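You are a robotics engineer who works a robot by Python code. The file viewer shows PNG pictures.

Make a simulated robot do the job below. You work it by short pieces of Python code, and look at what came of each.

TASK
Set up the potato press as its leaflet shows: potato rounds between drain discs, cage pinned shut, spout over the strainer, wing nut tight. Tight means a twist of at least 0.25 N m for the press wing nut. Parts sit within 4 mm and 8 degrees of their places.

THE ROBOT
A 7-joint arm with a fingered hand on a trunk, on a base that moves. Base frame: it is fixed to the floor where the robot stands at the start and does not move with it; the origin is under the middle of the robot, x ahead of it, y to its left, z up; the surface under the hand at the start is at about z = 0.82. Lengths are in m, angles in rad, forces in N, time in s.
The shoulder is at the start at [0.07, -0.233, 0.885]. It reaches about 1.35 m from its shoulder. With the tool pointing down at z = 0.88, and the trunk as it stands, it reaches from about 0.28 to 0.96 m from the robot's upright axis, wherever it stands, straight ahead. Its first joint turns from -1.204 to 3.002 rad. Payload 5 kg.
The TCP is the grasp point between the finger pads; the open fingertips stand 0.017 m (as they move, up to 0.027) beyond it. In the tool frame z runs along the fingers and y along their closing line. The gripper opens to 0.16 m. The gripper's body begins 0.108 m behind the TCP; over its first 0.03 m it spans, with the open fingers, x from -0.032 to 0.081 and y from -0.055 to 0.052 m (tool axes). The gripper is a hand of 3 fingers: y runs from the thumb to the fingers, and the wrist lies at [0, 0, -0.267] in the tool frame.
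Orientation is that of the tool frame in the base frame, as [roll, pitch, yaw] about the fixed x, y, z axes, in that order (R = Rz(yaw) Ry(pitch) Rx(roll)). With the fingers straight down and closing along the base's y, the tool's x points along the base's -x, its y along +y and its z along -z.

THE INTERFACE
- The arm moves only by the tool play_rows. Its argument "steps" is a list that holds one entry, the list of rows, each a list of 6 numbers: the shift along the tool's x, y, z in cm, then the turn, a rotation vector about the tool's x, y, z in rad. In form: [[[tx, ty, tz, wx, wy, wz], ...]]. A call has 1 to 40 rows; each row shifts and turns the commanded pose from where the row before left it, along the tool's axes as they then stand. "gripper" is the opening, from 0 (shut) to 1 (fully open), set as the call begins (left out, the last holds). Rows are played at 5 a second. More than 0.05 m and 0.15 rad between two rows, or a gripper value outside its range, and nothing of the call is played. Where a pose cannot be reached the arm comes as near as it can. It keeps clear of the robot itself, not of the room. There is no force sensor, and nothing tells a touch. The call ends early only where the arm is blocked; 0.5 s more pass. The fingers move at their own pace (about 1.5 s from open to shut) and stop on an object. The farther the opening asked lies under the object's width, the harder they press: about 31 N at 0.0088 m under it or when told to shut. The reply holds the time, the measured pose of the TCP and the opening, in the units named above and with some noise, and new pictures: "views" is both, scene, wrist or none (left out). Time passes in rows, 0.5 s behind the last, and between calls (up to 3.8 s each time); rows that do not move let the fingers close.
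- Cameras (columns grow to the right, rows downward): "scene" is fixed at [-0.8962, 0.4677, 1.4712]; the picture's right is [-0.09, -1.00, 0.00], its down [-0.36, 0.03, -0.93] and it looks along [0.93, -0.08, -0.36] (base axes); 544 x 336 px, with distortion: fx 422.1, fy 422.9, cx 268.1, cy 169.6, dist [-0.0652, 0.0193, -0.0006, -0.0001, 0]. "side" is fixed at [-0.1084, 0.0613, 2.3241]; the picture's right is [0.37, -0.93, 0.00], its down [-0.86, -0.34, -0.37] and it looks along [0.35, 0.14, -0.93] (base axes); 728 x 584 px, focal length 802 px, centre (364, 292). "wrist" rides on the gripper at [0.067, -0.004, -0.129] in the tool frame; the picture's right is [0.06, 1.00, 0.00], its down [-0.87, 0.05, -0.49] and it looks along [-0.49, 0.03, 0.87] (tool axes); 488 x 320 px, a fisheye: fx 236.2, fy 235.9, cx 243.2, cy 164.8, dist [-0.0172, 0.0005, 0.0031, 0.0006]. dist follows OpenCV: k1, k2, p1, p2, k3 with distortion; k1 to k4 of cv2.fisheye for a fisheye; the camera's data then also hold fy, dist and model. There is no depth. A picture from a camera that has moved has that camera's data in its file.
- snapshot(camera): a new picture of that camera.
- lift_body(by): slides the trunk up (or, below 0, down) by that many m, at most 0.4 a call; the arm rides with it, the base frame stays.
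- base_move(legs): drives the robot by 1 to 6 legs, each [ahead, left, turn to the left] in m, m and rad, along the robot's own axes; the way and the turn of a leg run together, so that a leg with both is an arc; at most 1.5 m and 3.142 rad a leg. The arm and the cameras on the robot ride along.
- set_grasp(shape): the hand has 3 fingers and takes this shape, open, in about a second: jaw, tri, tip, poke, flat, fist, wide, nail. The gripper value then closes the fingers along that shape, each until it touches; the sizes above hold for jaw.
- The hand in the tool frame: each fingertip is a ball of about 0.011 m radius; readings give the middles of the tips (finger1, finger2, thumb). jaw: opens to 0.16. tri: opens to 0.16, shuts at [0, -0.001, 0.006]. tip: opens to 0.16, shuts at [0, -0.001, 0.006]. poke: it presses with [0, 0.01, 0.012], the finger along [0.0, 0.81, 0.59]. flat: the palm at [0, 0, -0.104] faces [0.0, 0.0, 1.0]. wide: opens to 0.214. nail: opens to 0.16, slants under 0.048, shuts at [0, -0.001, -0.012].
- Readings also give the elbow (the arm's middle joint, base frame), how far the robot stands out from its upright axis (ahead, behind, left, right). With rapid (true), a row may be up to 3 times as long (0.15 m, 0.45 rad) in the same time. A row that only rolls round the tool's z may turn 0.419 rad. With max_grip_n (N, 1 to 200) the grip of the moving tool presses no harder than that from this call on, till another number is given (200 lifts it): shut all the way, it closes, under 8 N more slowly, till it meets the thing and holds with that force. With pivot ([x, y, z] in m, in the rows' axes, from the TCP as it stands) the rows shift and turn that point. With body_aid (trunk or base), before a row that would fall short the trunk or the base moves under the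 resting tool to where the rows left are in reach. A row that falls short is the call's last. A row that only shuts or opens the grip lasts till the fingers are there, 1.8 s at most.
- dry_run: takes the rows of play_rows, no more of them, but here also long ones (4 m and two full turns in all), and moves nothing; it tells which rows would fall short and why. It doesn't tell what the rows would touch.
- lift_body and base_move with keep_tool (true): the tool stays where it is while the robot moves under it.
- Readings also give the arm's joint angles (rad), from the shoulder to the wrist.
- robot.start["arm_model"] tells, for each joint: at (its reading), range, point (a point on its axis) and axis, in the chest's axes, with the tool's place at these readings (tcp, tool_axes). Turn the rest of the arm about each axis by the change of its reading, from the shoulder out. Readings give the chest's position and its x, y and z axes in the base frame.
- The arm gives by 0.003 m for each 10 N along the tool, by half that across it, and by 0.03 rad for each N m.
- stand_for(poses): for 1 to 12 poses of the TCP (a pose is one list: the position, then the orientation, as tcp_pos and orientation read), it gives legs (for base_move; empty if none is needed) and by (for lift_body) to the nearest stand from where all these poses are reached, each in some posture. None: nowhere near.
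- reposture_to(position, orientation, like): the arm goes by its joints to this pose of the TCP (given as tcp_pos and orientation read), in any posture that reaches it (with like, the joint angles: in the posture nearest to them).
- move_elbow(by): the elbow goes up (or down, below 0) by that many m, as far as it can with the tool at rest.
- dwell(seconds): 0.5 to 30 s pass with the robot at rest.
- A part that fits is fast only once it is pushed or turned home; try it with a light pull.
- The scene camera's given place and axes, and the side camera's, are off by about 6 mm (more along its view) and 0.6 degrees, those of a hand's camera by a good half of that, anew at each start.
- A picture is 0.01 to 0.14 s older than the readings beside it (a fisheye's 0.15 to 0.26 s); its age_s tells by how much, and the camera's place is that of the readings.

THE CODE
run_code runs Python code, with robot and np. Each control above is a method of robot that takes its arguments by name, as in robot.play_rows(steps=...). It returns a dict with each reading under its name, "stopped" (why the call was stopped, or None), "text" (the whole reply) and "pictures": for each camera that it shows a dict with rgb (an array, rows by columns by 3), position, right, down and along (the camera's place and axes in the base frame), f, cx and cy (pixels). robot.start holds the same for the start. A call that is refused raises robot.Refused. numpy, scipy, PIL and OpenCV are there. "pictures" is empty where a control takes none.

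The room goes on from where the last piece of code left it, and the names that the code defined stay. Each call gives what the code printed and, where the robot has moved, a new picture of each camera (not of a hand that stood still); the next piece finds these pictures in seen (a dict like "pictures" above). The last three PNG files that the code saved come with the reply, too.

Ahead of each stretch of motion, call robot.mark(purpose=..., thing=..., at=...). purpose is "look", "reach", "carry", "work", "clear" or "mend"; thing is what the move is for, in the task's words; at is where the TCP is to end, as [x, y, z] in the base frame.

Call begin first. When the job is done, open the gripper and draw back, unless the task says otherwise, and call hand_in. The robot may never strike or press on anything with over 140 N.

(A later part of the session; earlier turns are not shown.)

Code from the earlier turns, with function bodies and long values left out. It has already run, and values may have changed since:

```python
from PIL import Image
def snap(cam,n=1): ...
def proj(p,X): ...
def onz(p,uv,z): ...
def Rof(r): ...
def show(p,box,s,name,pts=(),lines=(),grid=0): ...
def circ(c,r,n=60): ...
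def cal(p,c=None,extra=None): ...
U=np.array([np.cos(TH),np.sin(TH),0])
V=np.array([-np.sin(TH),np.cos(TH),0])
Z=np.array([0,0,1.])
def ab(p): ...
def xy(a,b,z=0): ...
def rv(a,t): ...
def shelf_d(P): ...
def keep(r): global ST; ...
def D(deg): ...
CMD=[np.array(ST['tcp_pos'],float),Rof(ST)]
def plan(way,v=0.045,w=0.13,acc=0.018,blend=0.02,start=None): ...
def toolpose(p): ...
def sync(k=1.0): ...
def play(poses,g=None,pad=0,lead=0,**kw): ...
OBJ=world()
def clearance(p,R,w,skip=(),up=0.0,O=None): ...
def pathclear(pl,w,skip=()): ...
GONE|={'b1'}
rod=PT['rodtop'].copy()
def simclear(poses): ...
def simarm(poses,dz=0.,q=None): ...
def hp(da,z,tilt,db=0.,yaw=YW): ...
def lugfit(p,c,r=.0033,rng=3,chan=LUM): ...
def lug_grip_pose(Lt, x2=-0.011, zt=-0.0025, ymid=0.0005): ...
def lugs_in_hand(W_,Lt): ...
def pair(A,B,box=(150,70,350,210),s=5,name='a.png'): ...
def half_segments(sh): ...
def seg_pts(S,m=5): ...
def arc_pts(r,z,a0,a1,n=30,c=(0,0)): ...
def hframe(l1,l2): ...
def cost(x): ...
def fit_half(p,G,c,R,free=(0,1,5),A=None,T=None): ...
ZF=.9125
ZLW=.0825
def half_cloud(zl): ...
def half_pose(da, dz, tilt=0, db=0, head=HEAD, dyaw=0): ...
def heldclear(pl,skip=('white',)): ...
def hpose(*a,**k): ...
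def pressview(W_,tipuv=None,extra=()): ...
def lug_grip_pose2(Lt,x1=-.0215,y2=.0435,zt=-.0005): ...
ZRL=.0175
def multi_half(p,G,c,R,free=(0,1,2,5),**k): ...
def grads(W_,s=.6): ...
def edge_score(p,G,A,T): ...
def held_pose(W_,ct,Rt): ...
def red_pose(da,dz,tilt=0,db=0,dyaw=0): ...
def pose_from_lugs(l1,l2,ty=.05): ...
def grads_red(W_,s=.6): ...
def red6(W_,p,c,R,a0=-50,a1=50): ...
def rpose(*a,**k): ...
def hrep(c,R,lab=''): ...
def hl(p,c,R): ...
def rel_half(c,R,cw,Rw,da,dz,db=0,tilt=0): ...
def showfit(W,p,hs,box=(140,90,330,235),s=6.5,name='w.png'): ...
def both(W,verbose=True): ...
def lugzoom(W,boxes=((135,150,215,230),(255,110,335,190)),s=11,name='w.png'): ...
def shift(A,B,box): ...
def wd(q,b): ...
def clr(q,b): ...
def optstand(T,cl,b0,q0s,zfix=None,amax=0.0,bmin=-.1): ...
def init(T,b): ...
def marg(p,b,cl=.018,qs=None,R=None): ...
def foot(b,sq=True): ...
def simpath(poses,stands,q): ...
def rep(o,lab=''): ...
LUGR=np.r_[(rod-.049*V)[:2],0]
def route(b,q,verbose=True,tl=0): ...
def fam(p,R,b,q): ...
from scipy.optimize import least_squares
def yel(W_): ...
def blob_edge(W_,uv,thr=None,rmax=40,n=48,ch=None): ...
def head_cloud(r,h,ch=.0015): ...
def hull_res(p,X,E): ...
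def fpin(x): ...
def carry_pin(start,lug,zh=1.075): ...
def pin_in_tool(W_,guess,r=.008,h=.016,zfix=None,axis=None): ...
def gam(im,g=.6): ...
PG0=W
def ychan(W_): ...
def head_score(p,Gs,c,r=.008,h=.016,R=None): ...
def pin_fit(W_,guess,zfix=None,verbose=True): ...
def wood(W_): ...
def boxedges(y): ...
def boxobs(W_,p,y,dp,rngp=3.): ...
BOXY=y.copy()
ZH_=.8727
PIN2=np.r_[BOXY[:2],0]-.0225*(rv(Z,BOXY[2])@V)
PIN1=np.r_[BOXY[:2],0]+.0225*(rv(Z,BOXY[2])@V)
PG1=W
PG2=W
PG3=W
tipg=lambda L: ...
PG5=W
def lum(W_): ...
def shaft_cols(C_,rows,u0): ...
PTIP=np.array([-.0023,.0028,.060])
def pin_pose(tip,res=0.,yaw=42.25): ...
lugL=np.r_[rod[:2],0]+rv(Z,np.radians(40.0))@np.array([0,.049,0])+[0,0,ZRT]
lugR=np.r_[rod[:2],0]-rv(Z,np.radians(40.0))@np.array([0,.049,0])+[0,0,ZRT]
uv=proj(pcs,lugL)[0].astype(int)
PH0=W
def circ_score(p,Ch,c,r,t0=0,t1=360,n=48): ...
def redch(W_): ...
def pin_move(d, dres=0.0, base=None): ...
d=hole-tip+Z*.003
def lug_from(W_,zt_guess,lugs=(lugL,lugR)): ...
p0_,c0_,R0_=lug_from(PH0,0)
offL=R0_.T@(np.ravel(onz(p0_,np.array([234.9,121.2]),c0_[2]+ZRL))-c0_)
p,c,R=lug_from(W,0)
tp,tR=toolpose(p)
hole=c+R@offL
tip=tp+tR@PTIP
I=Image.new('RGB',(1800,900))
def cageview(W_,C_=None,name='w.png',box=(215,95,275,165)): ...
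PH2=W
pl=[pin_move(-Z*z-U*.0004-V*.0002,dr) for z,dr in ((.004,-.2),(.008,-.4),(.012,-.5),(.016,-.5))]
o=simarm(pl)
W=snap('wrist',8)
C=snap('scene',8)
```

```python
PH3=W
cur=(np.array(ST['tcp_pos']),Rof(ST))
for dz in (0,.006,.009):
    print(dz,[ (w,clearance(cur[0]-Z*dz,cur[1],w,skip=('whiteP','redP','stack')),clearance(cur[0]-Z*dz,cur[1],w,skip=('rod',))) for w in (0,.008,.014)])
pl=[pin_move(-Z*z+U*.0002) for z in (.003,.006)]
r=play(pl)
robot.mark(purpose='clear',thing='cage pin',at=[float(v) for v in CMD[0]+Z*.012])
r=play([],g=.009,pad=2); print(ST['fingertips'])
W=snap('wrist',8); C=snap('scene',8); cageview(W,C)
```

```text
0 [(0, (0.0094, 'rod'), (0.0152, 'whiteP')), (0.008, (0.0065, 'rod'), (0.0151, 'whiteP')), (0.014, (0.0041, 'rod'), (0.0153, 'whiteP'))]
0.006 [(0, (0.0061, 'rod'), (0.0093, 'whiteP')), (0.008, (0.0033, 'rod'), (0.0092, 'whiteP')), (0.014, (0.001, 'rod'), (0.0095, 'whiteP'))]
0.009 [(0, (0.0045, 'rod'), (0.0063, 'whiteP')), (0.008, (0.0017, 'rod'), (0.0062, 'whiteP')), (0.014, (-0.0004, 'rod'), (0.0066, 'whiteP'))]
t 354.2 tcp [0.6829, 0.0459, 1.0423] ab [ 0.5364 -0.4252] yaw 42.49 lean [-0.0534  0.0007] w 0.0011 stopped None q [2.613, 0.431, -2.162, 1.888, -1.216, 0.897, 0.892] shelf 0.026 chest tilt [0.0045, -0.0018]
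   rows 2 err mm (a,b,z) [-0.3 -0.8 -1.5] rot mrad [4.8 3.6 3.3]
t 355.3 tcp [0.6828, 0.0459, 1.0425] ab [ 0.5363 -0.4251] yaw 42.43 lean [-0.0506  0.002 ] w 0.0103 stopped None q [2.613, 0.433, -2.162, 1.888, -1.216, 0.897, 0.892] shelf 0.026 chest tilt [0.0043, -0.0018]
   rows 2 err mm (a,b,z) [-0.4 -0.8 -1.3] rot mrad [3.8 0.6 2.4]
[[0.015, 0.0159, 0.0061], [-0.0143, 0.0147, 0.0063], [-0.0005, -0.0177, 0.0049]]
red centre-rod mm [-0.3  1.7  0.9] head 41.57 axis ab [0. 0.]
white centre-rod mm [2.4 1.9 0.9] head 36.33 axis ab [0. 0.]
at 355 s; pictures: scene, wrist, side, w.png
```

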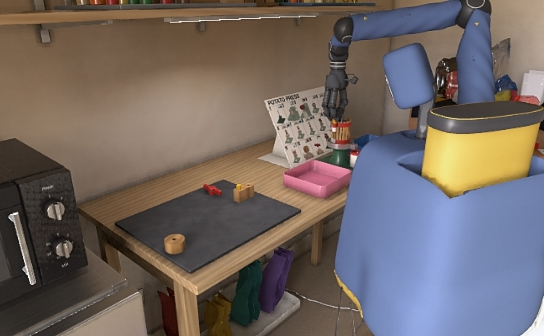

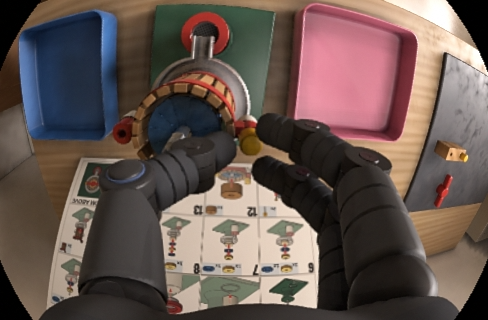

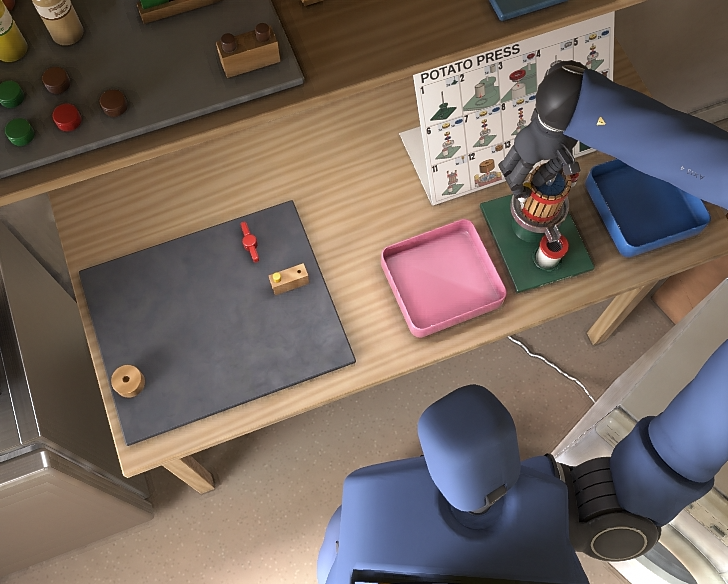

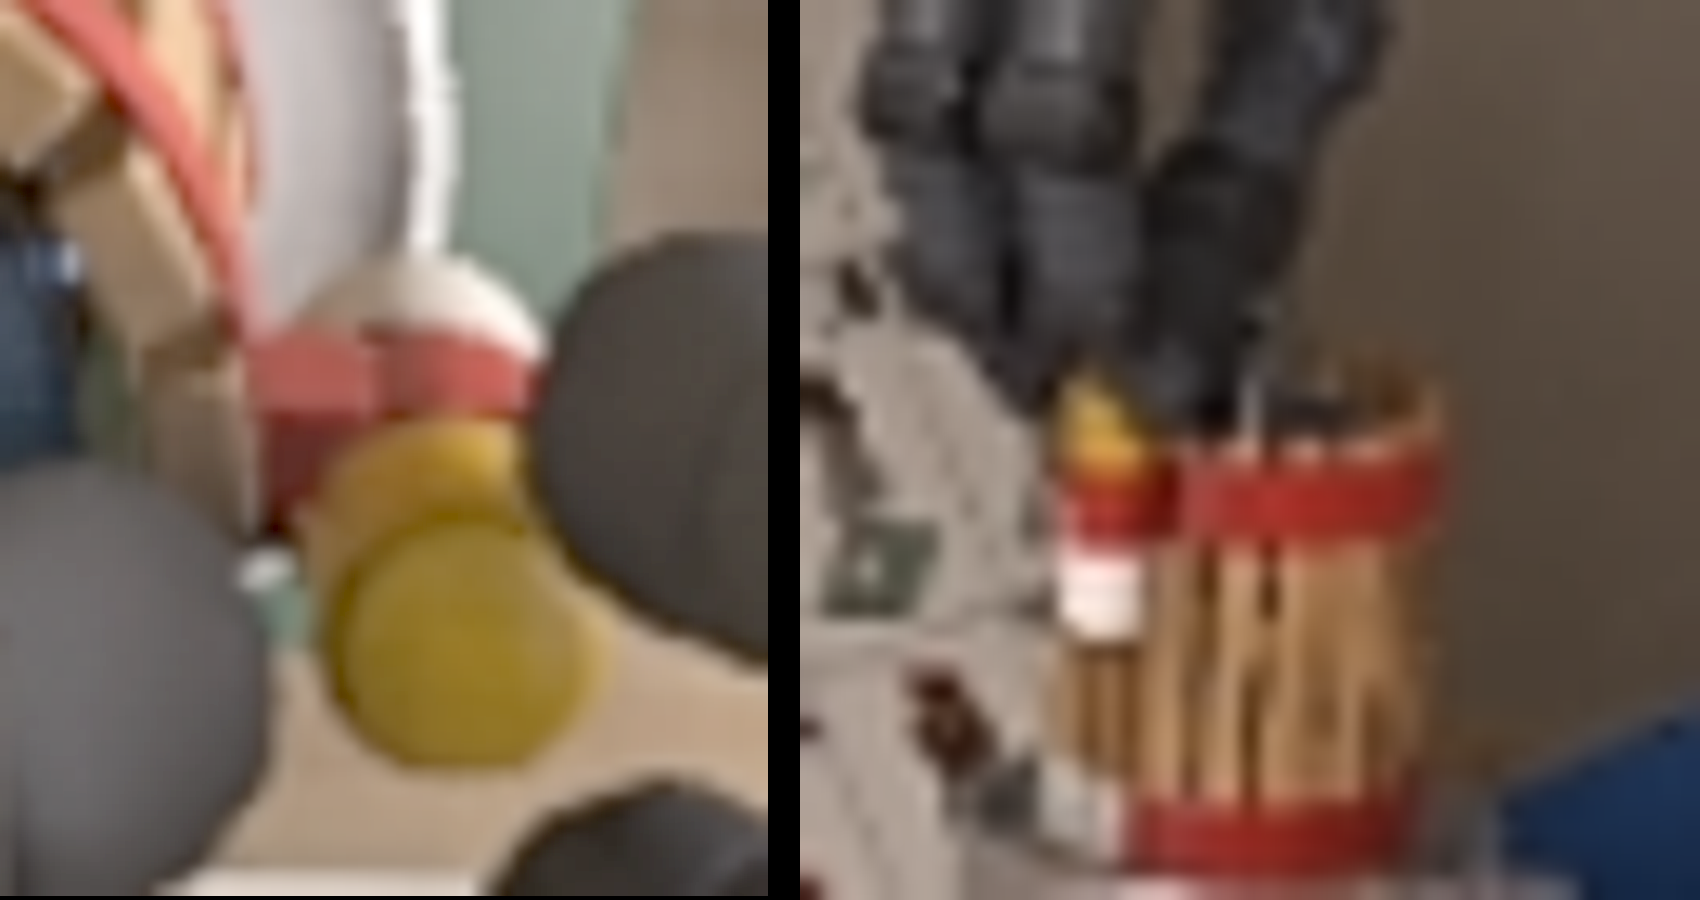

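```python
PH4=W
c,tp,tR,p,Q=pin_fit(W,lugL+[0,0,.001]); c,tp,tR,p,Q=pin_fit(W,lugL+[0,0,.001],zfix=1.0135)
I=Image.new('RGB',(1800,600))
for i,W_ in enumerate((PH0,PH2,PH4)):
    p=cal(W_); u,v=proj(p,lugR-Z*.012)[0].astype(int); I.paste(gam(show(W_,(u-20,v-20,u+20,v+20),15,None)),(600*i,0))
I.save('w.png')
```

```text
head base [0.6818 0.0515 1.0048] ab [ 0.5393 -0.4203] in tool [-4.   3.9 37.5] score 0.163
head base [0.6795 0.0483 1.0135] ab [ 0.5354 -0.4211] in tool [ 0.2  3.5 28.9] score 0.151
at 355 s; pictures: w.png
```

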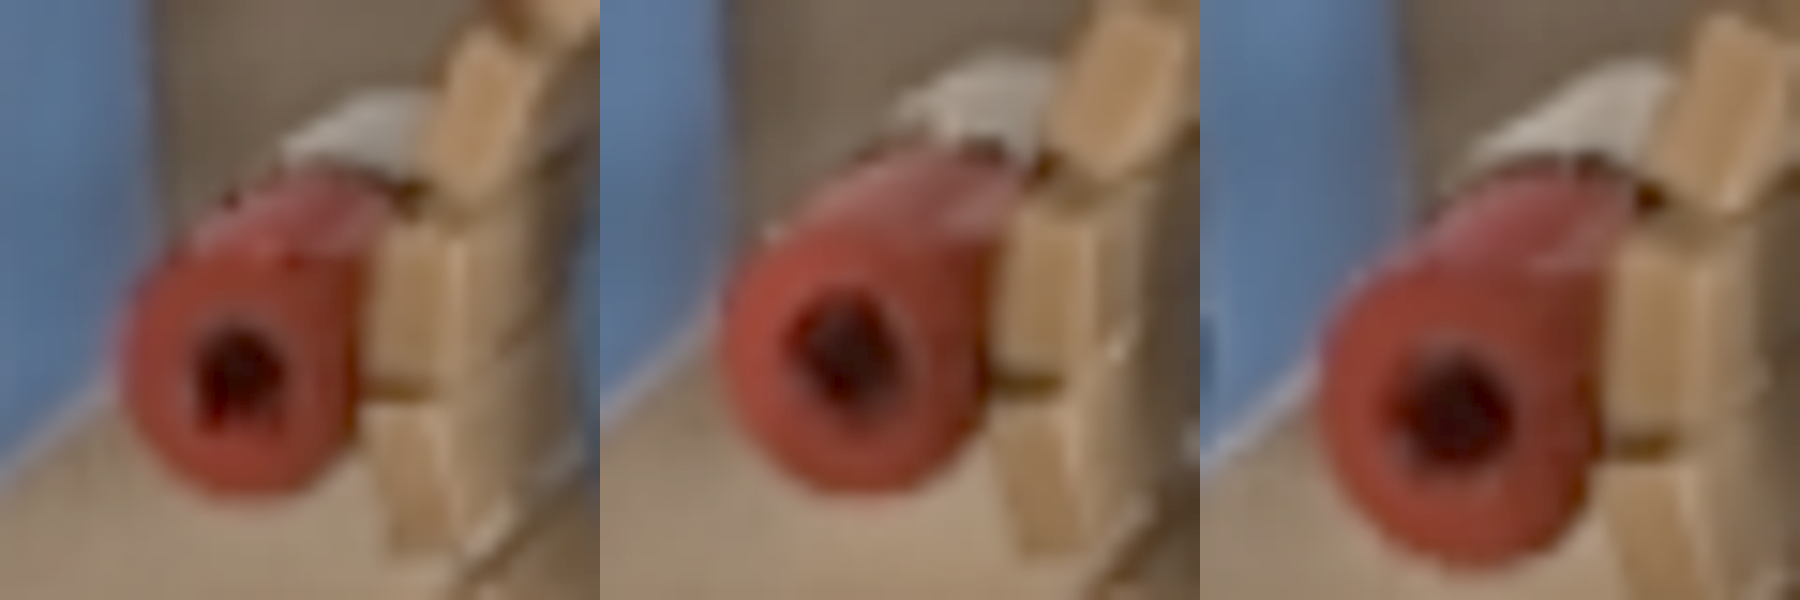

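```python
OBJ['pinL']=np.r_[c[:2],1.0135]+np.concatenate([head_cloud(.008,h) for h in (.006,.011,.016)]); GONE.add('pin2')
Rg=D(42.25); tg=np.r_[PIN1[:2],.905]-Rg@np.array([.0002,.0048,0])
sync(.5)
pl1=plan([(CMD[0]+Z*.013,CMD[1]),(CMD[0]+Z*.015+V*.04-U*.012,D(42.25))],v=.03,acc=.01,blend=.004)
pl2=plan([(xy(.52,-.24,1.02),Rg),(xy(.575,.02,.935),Rg),(tg+Z*.012,Rg),(tg,Rg)],start=pl1[-1],blend=.012)
pl=plan([(CMD[0]+Z*.014,CMD[1]),(CMD[0]+Z*.016+V*.04-U*.012,D(42.25)),(xy(.52,-.24,1.02),Rg)],acc=.009,blend=.004)
print(pathclear(pl,.01)); o=simarm(pl); print(np.round([x[0] for x in o],3))
pl2=plan([(xy(.575,.02,.935),Rg),(tg+Z*.012,Rg),(tg,Rg)],start=pl[-1],blend=.012); print(len(pl),len(pl2))
full=plan([(CMD[0]+Z*.014,CMD[1]),(CMD[0]+Z*.016+V*.04-U*.012,D(42.25)),(xy(.52,-.24,1.02),Rg),(xy(.575,.02,.935),Rg),(tg+Z*.012,Rg),(tg,Rg)],acc=.009,blend=.004)
print(len(full),pathclear(full,.026))
```

```text
[(0.0042, 'pinL'), (0.0087, 'pinL'), (0.0112, 'pinL'), (0.0179, 'pinL'), (0.0414, 'pinL'), (0.0648, 'pinL'), (0.0824, 'pinL'), (0.0974, 'pinL'), (0.1078, 'pinL')]
[0.022 0.027 0.039 0.047 0.056 0.062 0.066 0.069 0.07 ]
9 9
16 [(-0.0008, 'rod'), (0.0072, 'rod'), (0.0111, 'pinL'), (0.0162, 'pinL'), (0.0418, 'pinL'), (0.07, 'pinL'), (0.0993, 'pinL'), (0.1154, 'pink'), (0.1028, 'pink'), (0.0946, 'pink'), (0.0738, 'holder'), (0.053, 'holder'), (0.0291, 'pin1'), (0.017, 'pin1'), (0.0127, 'pin1'), (0.0072, 'pin1')]
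at 355 s; pictures: none, as the robot has not moved
```

```python
pl1=plan([(CMD[0]+Z*.014,CMD[1]),(CMD[0]+Z*.016+V*.035-U*.010,D(42.25))],v=.03,acc=.009,blend=.004)
robot.mark(purpose='clear',thing='cage pin',at=[float(v) for v in pl1[-1][0]])
r=play(pl1)
PH5=snap('wrist',6)
robot.mark(purpose='reach',thing='second cage pin',at=[float(tg[0]),float(tg[1]),.893])
pl=plan([(xy(.52,-.24,1.02),Rg),(xy(.575,.02,.94),Rg),(tg+Z*.014,Rg),(tg+Z*.002,Rg)],blend=.012,acc=.015)
print(pathclear(pl,.026)[-4:],simclear(pl)[0].min())
r=play(pl,g=.026,pad=2)
def holder_in_tool(W_,pin,verbose=True):
    p=cal(W_); tp,tR=toolpose(p); dp=np.zeros(3)
    for it in range(3):
        ob=boxobs(W_,p,BOXY,dp,4-it); Ed=boxedges(BOXY); X=np.array([Ed[i][0]+(Ed[i][1]-Ed[i][0])*t for i,t,_,_ in ob])
        f=lambda d:np.r_[np.tanh(((proj(p,X+d)-np.array([o[2] for o in ob]))*np.array([o[3] for o in ob])).sum(1)/.7)*.7/.4,d/np.array([.003,.003,.0012])]
        dp=least_squares(f,dp,x_scale=.001).x
    h=tR.T@(np.r_[pin[:2],BOXY[5]]+dp-tp)
    if verbose: print('box dp',(dp*1000).round(1),len(ob),'hole in tool',(h*1000).round(1))
    return h,dp,tp,tR
for n,W_,pp in (('PG0',PG0,PIN2),('PG1',PG1,PIN2),('PG5',PG5,PIN2)): print(n); holder_in_tool(W_,pp)
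W=snap('wrist',8); h,dp,tp,tR=holder_in_tool(W,PIN1); c,tp,tR,p,Q=pin_fit(W,PIN1+[0,0,ZH_],zfix=ZH_+dp[2])
I=Image.new('RGB',(1600,800)); I.paste(gam(show(W,(180,90,300,210),6.6,None,lines=[Q])),(0,0)); I.paste(gam(show(PH5,(90,60,250,220),5,None)),(800,0)); I.save('w.png')
```

```text
t 356.5 tcp [0.6509, 0.065, 1.0568] ab [ 0.5255 -0.3895] yaw 42.26 lean [-0.0011 -0.0032] w 0.0087 stopped None q [2.634, 0.415, -2.096, 1.93, -1.22, 0.876, 0.977] shelf 0.041 chest tilt [0.0041, -0.0016]
   rows 4 err mm (a,b,z) [-1.1  0.3 -2.3] rot mrad [-1.6  3.   0.2]
[(0.0573, 'holder'), (0.0288, 'pin1'), (0.0148, 'pin1'), (0.0083, 'pin1')] 0.042
t 360.3 tcp [0.3989, 0.4342, 0.9047] ab [0.5872 0.0532] yaw 42.15 lean [-0.0003 -0.0011] w 0.0261 stopped None q [2.389, -0.218, -1.778, 1.724, -1.012, 0.719, 1.637] shelf 0.093 chest tilt [0.0034, 0.001]
   rows 15 err mm (a,b,z) [-0.8 -3.2 -2.3] rot mrad [-0.6  1.  -1.8]
PG0
box dp [ 0.1 -1.2 -0.1] 52 hole in tool [ 2.   2.4 19.4]
PG1
box dp [-0.2 -0.5  0.6] 59 hole in tool [-0.5  3.2 20.6]
PG5
box dp [ 1.  -1.1  0.5] 89 hole in tool [-0.6  2.8 80.3]
box dp [ 1.4 -0.6  0.6] 65 hole in tool [-0.3  6.  32.4]
head base [0.3951 0.4402 0.8733] ab [0.5885 0.0601] in tool [-0.3  6.4 32.4] score 0.126
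at 360 s; pictures: scene, wrist, side, w.png
```

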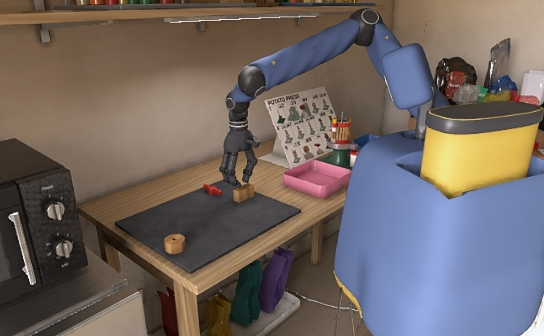

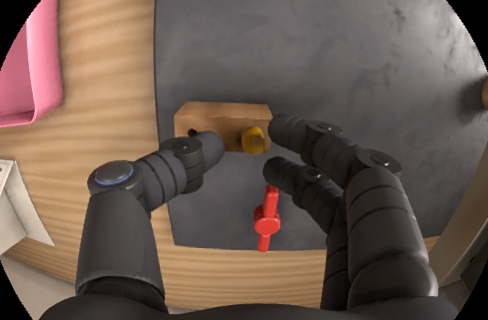

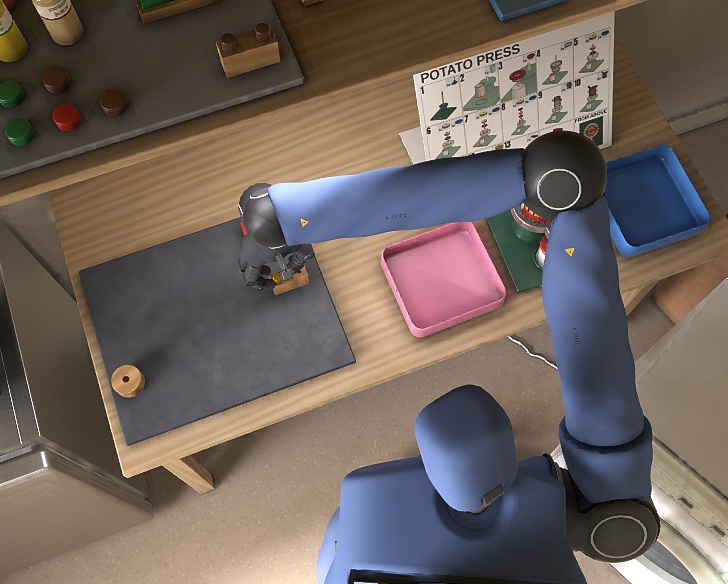

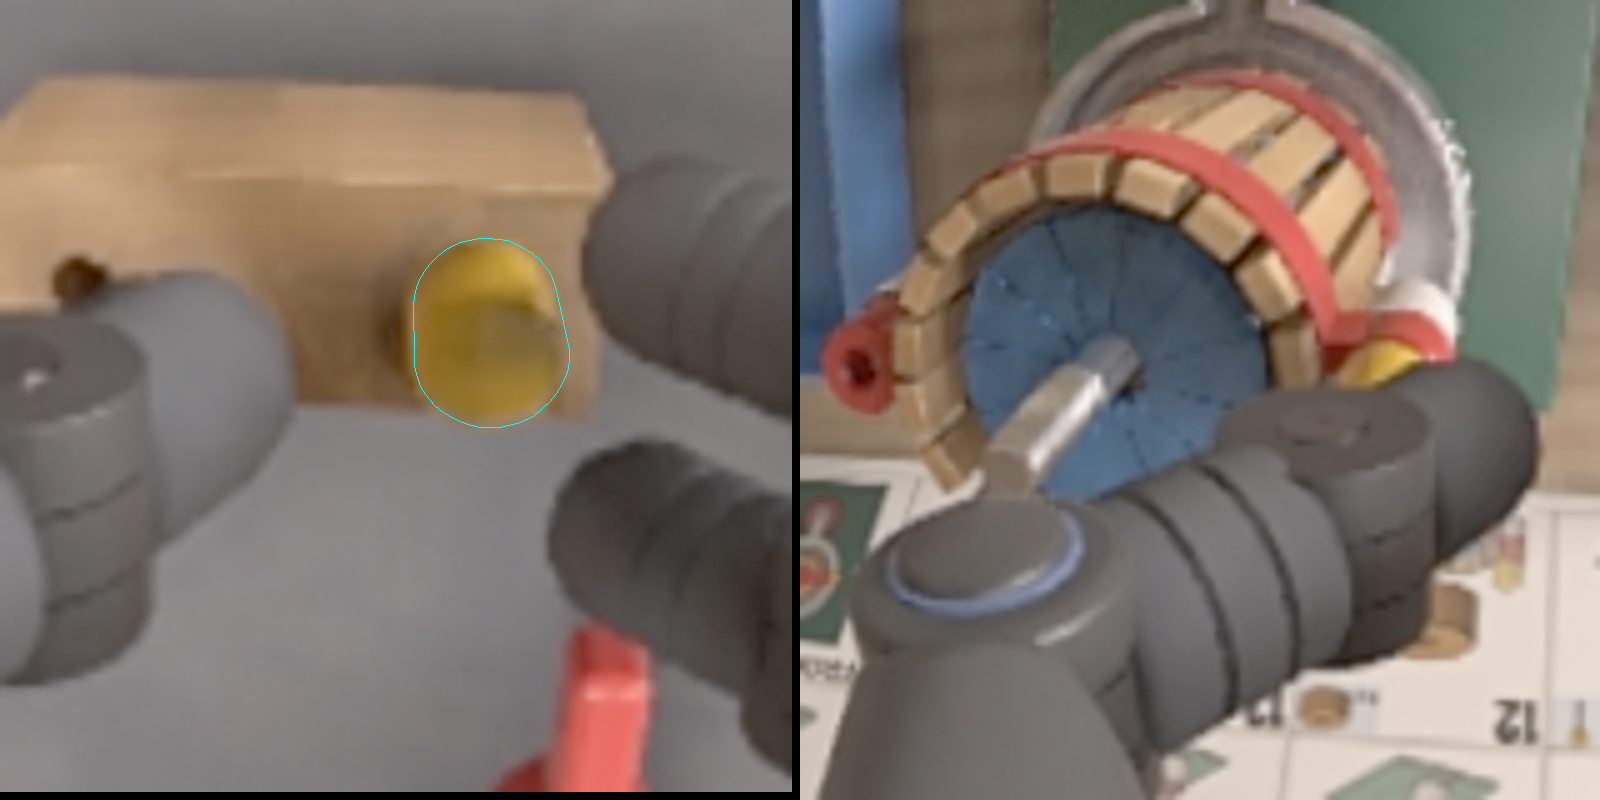

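```python
d=tR@np.array([0,.0019,.0121])
r=play([(CMD[0]+d*[.9,.9,.5],CMD[1]),(CMD[0]+d,CMD[1])],pad=2)
W=snap('wrist',8); h,dp,tp,tR=holder_in_tool(W,PIN1); c,tp,tR,p,Q=pin_fit(W,PIN1+[0,0,ZH_],zfix=ZH_+dp[2]); hin=(h+tR.T@(c-tp))/2; QG1=W
print(ST['fingertips'])
if abs(hin[0]+.0002)<.0011 and abs(hin[1]-.0042)<.0013 and hin[2]<.0213:
    r=play([],g=0,pad=3,max_grip_n=5); print(ST['fingertips'])
    W=snap('wrist',8)
I=Image.new('RGB',(1600,600)); I.paste(gam(show(QG1,(180,100,340,220),5,None,lines=[Q])),(0,0)); I.paste(gam(show(W,(180,100,340,220),5,None,lines=[Q])),(800,0)); I.save('w.png')
```

```text
t 361.2 tcp [0.3955, 0.4375, 0.8931] ab [0.5869 0.0579] yaw 42.15 lean [ 0.0003 -0.0019] w 0.0261 stopped None q [2.374, -0.227, -1.78, 1.726, -1.011, 0.7, 1.644] shelf 0.098 chest tilt [0.0033, 0.0011]
   rows 4 err mm (a,b,z) [-1.1 -0.3 -1.8] rot mrad [-1.6  1.  -1.8]
box dp [ 0.2 -0.  -1.2] 57 hole in tool [-0.3  3.8 20.7]
head base [0.3938 0.4402 0.8715] ab [0.5874 0.0611] in tool [ 0.2  3.9 20.7] score 0.102
[[0.0154, 0.0245, 0.0074], [-0.0148, 0.0234, 0.0064], [-0.0004, -0.0247, 0.0049]]
t 362.8 tcp [0.3955, 0.4372, 0.8935] ab [0.5867 0.0577] yaw 42.15 lean [ 0.0003 -0.0019] w 0.0058 stopped None q [2.374, -0.227, -1.78, 1.728, -1.011, 0.7, 1.646] shelf 0.097 chest tilt [0.0036, 0.0011]
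   rows 3 err mm (a,b,z) [-1.3 -0.6 -1.4] rot mrad [-1.6  1.  -1.8]
[[0.0149, 0.0161, 0.0061], [-0.0144, 0.0097, 0.006], [0.0003, -0.0117, 0.0043]]
at 363 s; pictures: scene, wrist, side, w.png
```

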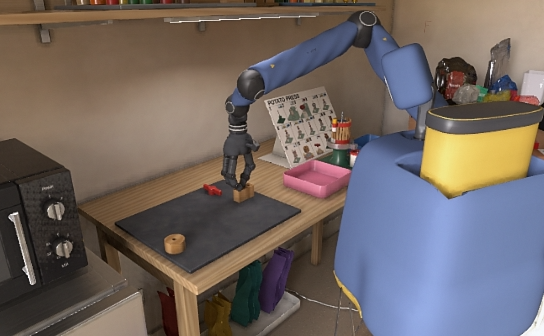

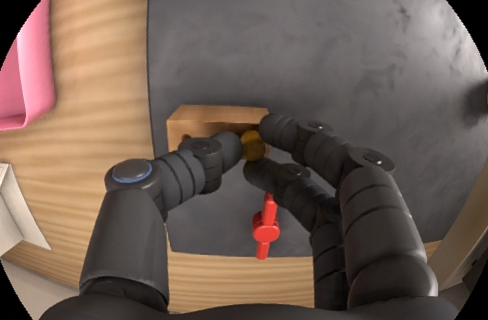

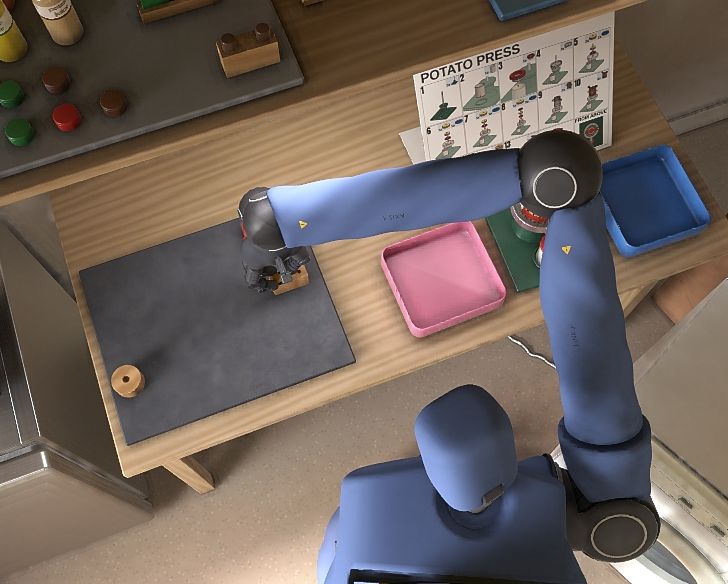

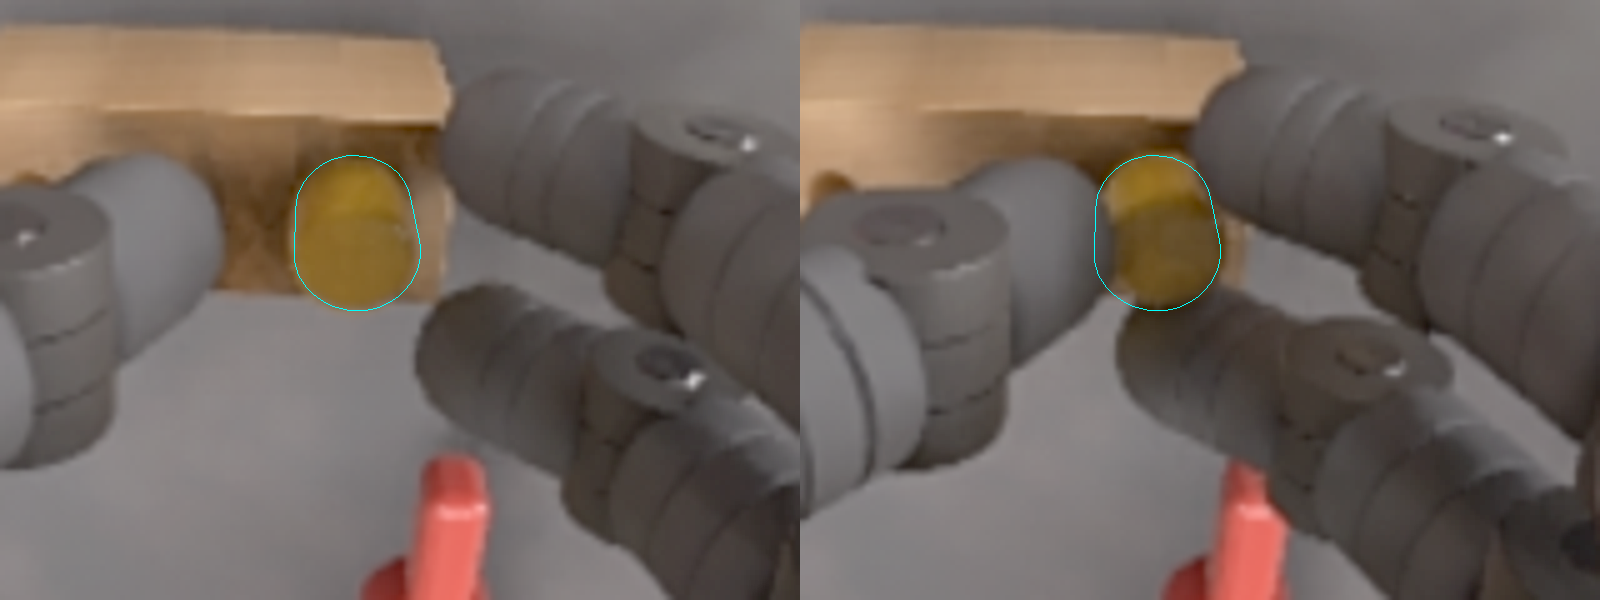

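```python
QG2=W
robot.mark(purpose='carry',thing='second cage pin',at=[float(LUGR[0]),float(LUGR[1]),1.04])
r=play([(CMD[0]+Z*.0018,CMD[1])],pad=3); print(ST['fingertips'])
W=snap('wrist',8)
I=Image.new('RGB',(1800,600))
for i,W_ in enumerate((QG2,W,PG3)): I.paste(gam(show(W_,(220,115,280,175),10,None)),(600*i,0))
I.save('w.png')
```

```text
t 363.7 tcp [0.3975, 0.4366, 0.8952] ab [0.5878 0.0559] yaw 42.15 lean [ 0.0003 -0.0019] w 0.0049 stopped None q [2.375, -0.227, -1.778, 1.726, -1.012, 0.703, 1.644] shelf 0.095 chest tilt [0.0035, 0.0011]
   rows 4 err mm (a,b,z) [-0.2 -2.3 -1.5] rot mrad [-1.6  1.  -1.8]
[[0.0149, 0.0161, 0.0061], [-0.0148, 0.0103, 0.0042], [0.0003, -0.0117, 0.0043]]
at 364 s; pictures: scene, wrist, side, w.png
```

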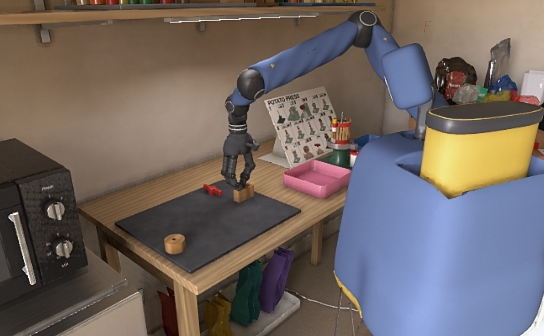

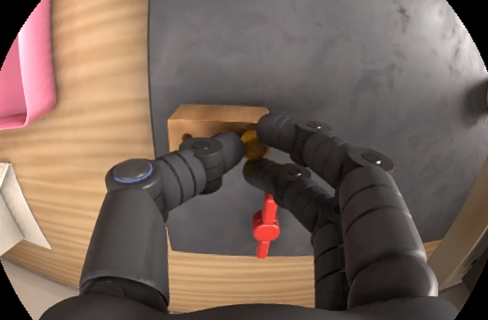

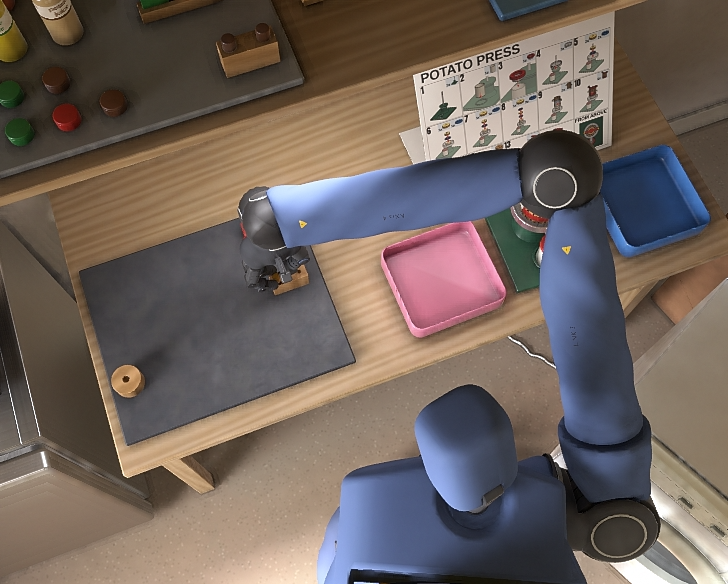

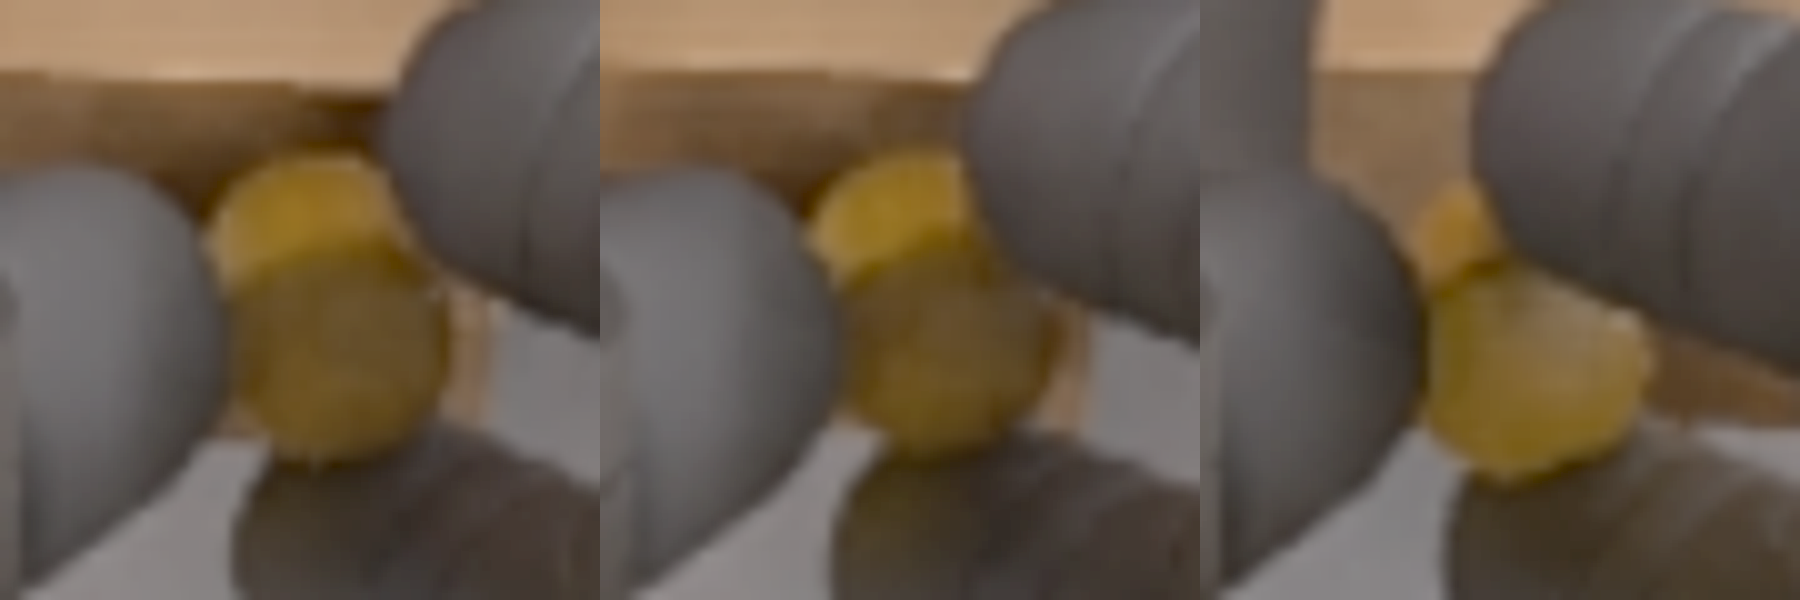

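```python
QG3=W
robot.mark(purpose='mend',thing='second cage pin',at=[float(v) for v in CMD[0]-Z*.0022])
d=tR@np.array([.0005,0,.0022])
r=play([(CMD[0]+d,CMD[1])],g=.012,lead=1,pad=2); print(ST['fingertips'])
W=snap('wrist',8); h,dp,tp,tR=holder_in_tool(W,PIN1); c,tp,tR,p,Q=pin_fit(W,PIN1+[0,0,ZH_],zfix=ZH_+dp[2]); QG4=W
I=Image.new('RGB',(1800,600))
for i,W_ in enumerate((QG1,W,PG1)): I.paste(gam(show(W_,(220,115,280,175),10,None,grid=5)),(600*i,0))
I.save('w.png')
```

```text
t 365.1 tcp [0.3964, 0.4377, 0.8934] ab [0.5877 0.0575] yaw 42.15 lean [-0.0003 -0.0011] w 0.0088 stopped None q [2.374, -0.227, -1.778, 1.726, -1.011, 0.7, 1.646] shelf 0.097 chest tilt [0.0034, 0.0011]
   rows 4 err mm (a,b,z) [ 0.2 -0.8 -1.1] rot mrad [-0.6  1.  -1.8]
[[0.0152, 0.015, 0.0066], [-0.0141, 0.0141, 0.0059], [-0.0005, -0.0155, 0.005]]
box dp [-0.2  0.6 -0. ] 52 hole in tool [-0.6  3.9 20.8]
head base [0.394  0.4404 0.8727] ab [0.5878 0.061 ] in tool [-0.3  3.2 20.8] score 0.103
at 365 s; pictures: scene, wrist, side, w.png
```

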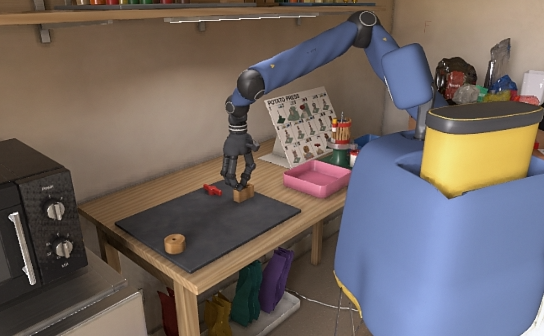

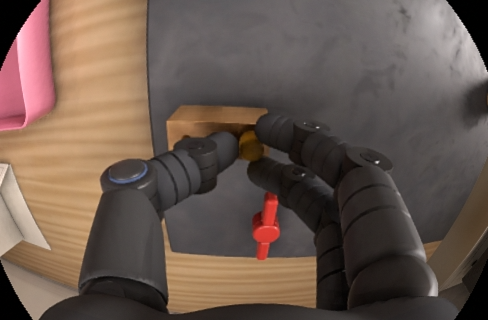

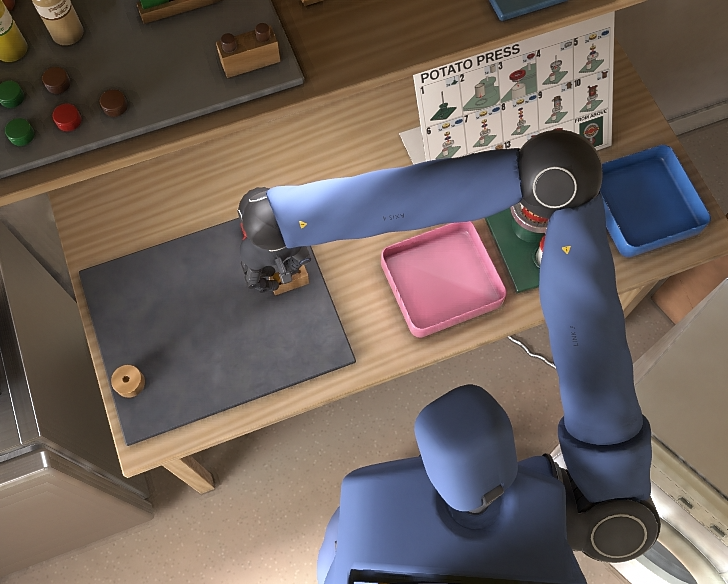

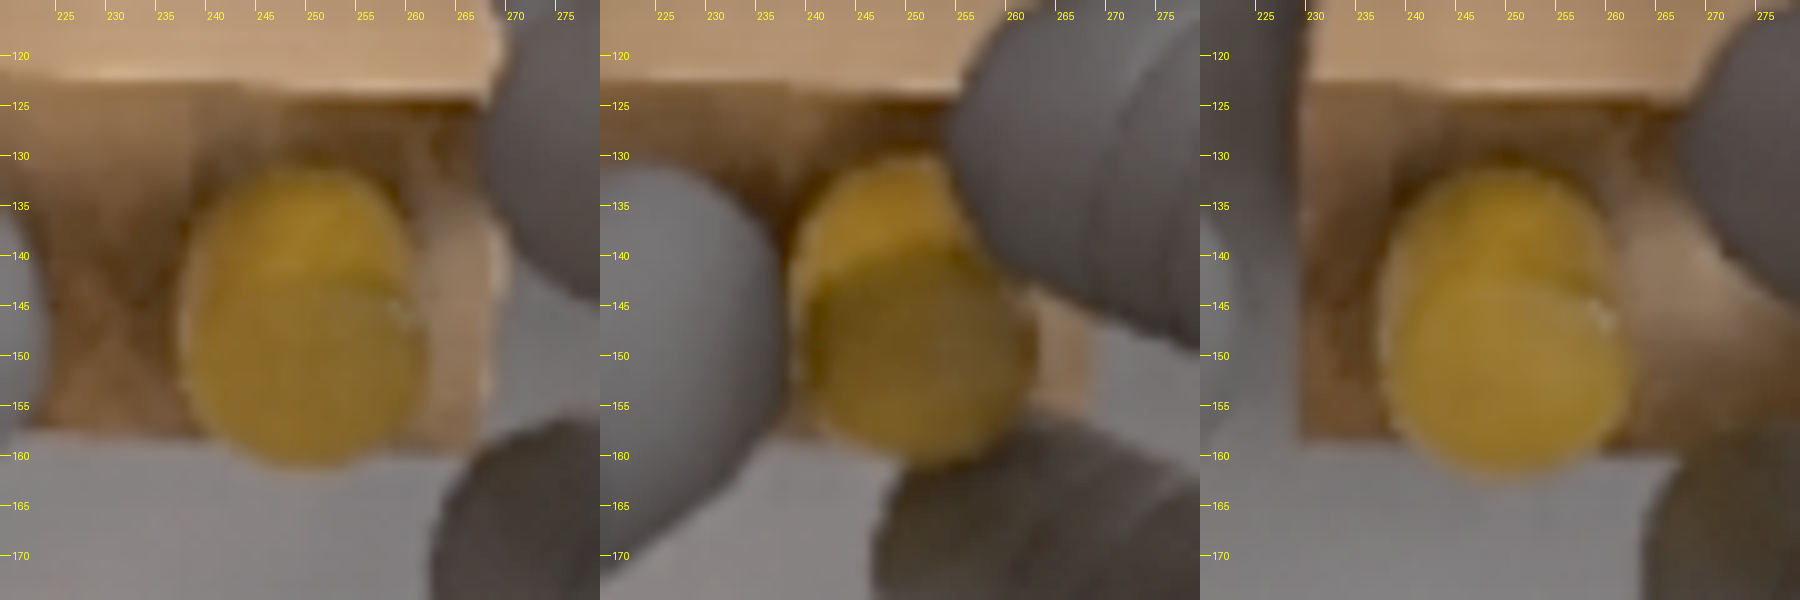

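```python
d=tR@np.array([.0004,0,.0007])
r=play([(CMD[0]+d,CMD[1])])
r=play([],g=0,pad=3,max_grip_n=5); print(ST['fingertips'])
W=snap('wrist',8); QG5=W
I=Image.new('RGB',(1800,600))
for i,W_ in enumerate((W,PG2,PG3)): I.paste(gam(show(W_,(220,115,280,175),10,None,grid=5)),(600*i,0))
I.save('w.png')
```

```text
t 365.6 tcp [0.3954, 0.4377, 0.8945] ab [0.587  0.0581] yaw 42.26 lean [-0.0003 -0.0011] w 0.0088 stopped None q [2.374, -0.229, -1.778, 1.726, -1.012, 0.7, 1.646] shelf 0.096 chest tilt [0.0034, 0.0011]
   rows 1 err mm (a,b,z) [-0.1 -0.1  0.7] rot mrad [-0.6  1.   0.2]
t 366.6 tcp [0.3953, 0.4373, 0.8926] ab [0.5866 0.0579] yaw 42.15 lean [ 0.0003 -0.0019] w 0.0018 stopped None q [2.374, -0.229, -1.778, 1.726, -1.012, 0.7, 1.646] shelf 0.098 chest tilt [0.0035, 0.001]
   rows 3 err mm (a,b,z) [-0.4 -0.3 -1.2] rot mrad [-1.6  1.  -1.8]
[[0.0147, 0.0116, 0.0057], [-0.0149, 0.0089, 0.0065], [-0.0011, -0.0129, 0.0047]]
at 367 s; pictures: scene, wrist, side, w.png
```

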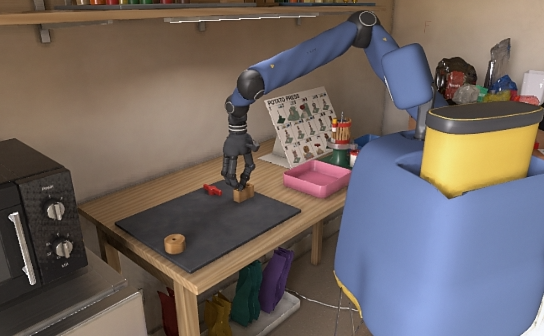

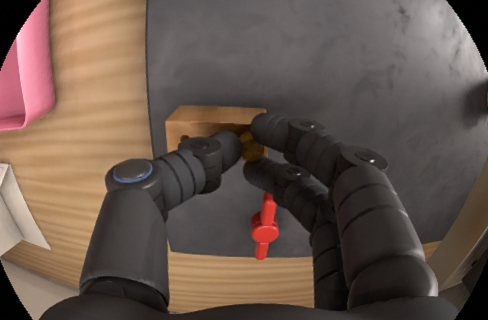

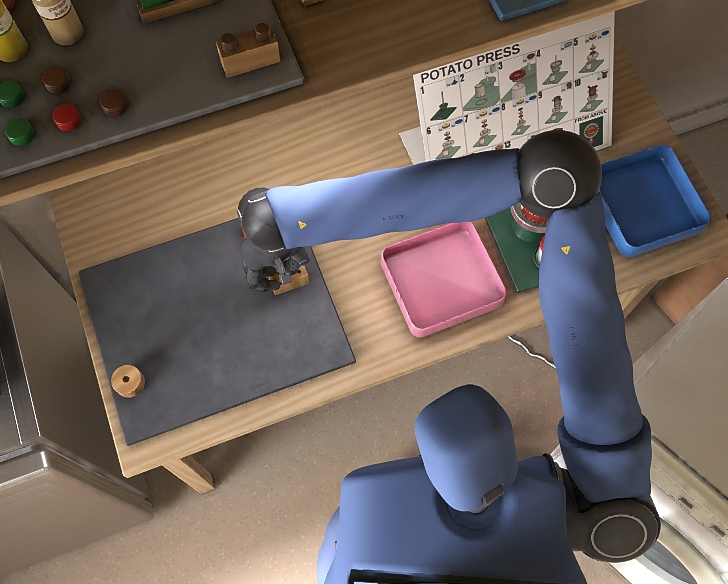

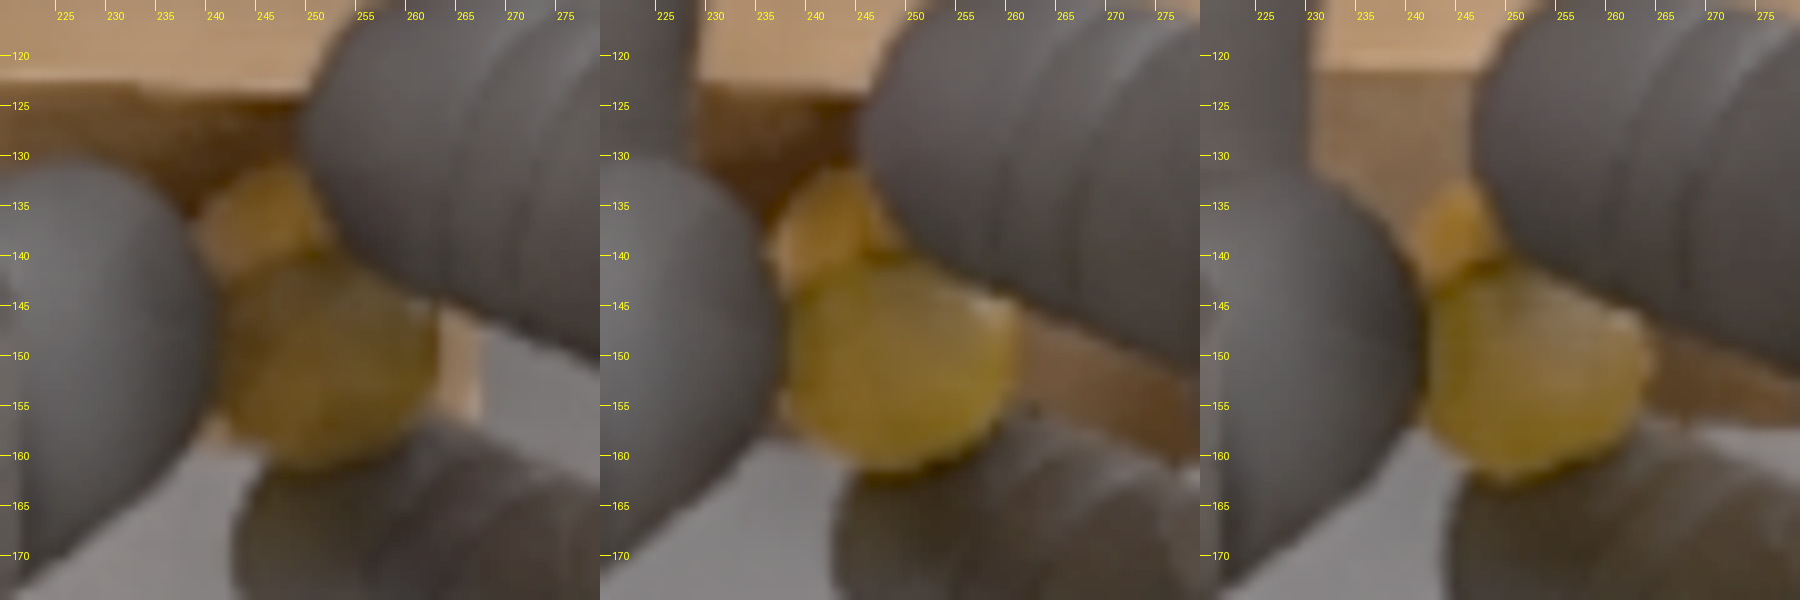

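```python
robot.mark(purpose='carry',thing='second cage pin',at=[float(LUGR[0]),float(LUGR[1]),1.04])
r=play([(CMD[0]+Z*z,CMD[1]) for z in (.003,.008,.014)],pad=1); print(ST['fingertips'])
W=snap('wrist',8); C=snap('scene',8); QG6=W
I=Image.new('RGB',(1800,600)); I.paste(gam(show(QG5,(220,115,280,175),10,None,grid=5)),(0,0)); I.paste(gam(show(W,(220,115,280,175),10,None,grid=5)),(600,0)); I.paste(gam(show(C,(220,165,260,205),15,None)),(1200,0)); I.save('w.png')
```

```text
t 367.7 tcp [0.3949, 0.4376, 0.9069] ab [0.5865 0.0584] yaw 42.26 lean [-0.0003 -0.0011] w 0.0012 stopped None q [2.388, -0.222, -1.768, 1.719, -1.023, 0.719, 1.637] shelf 0.093 chest tilt [0.0034, 0.0011]
   rows 4 err mm (a,b,z) [-0.5  0.1 -0.9] rot mrad [-0.6  1.   0.2]
[[0.0147, 0.0116, 0.0057], [-0.0149, 0.0089, 0.0065], [-0.0011, -0.0129, 0.0047]]
at 368 s; pictures: scene, wrist, side, w.png
```

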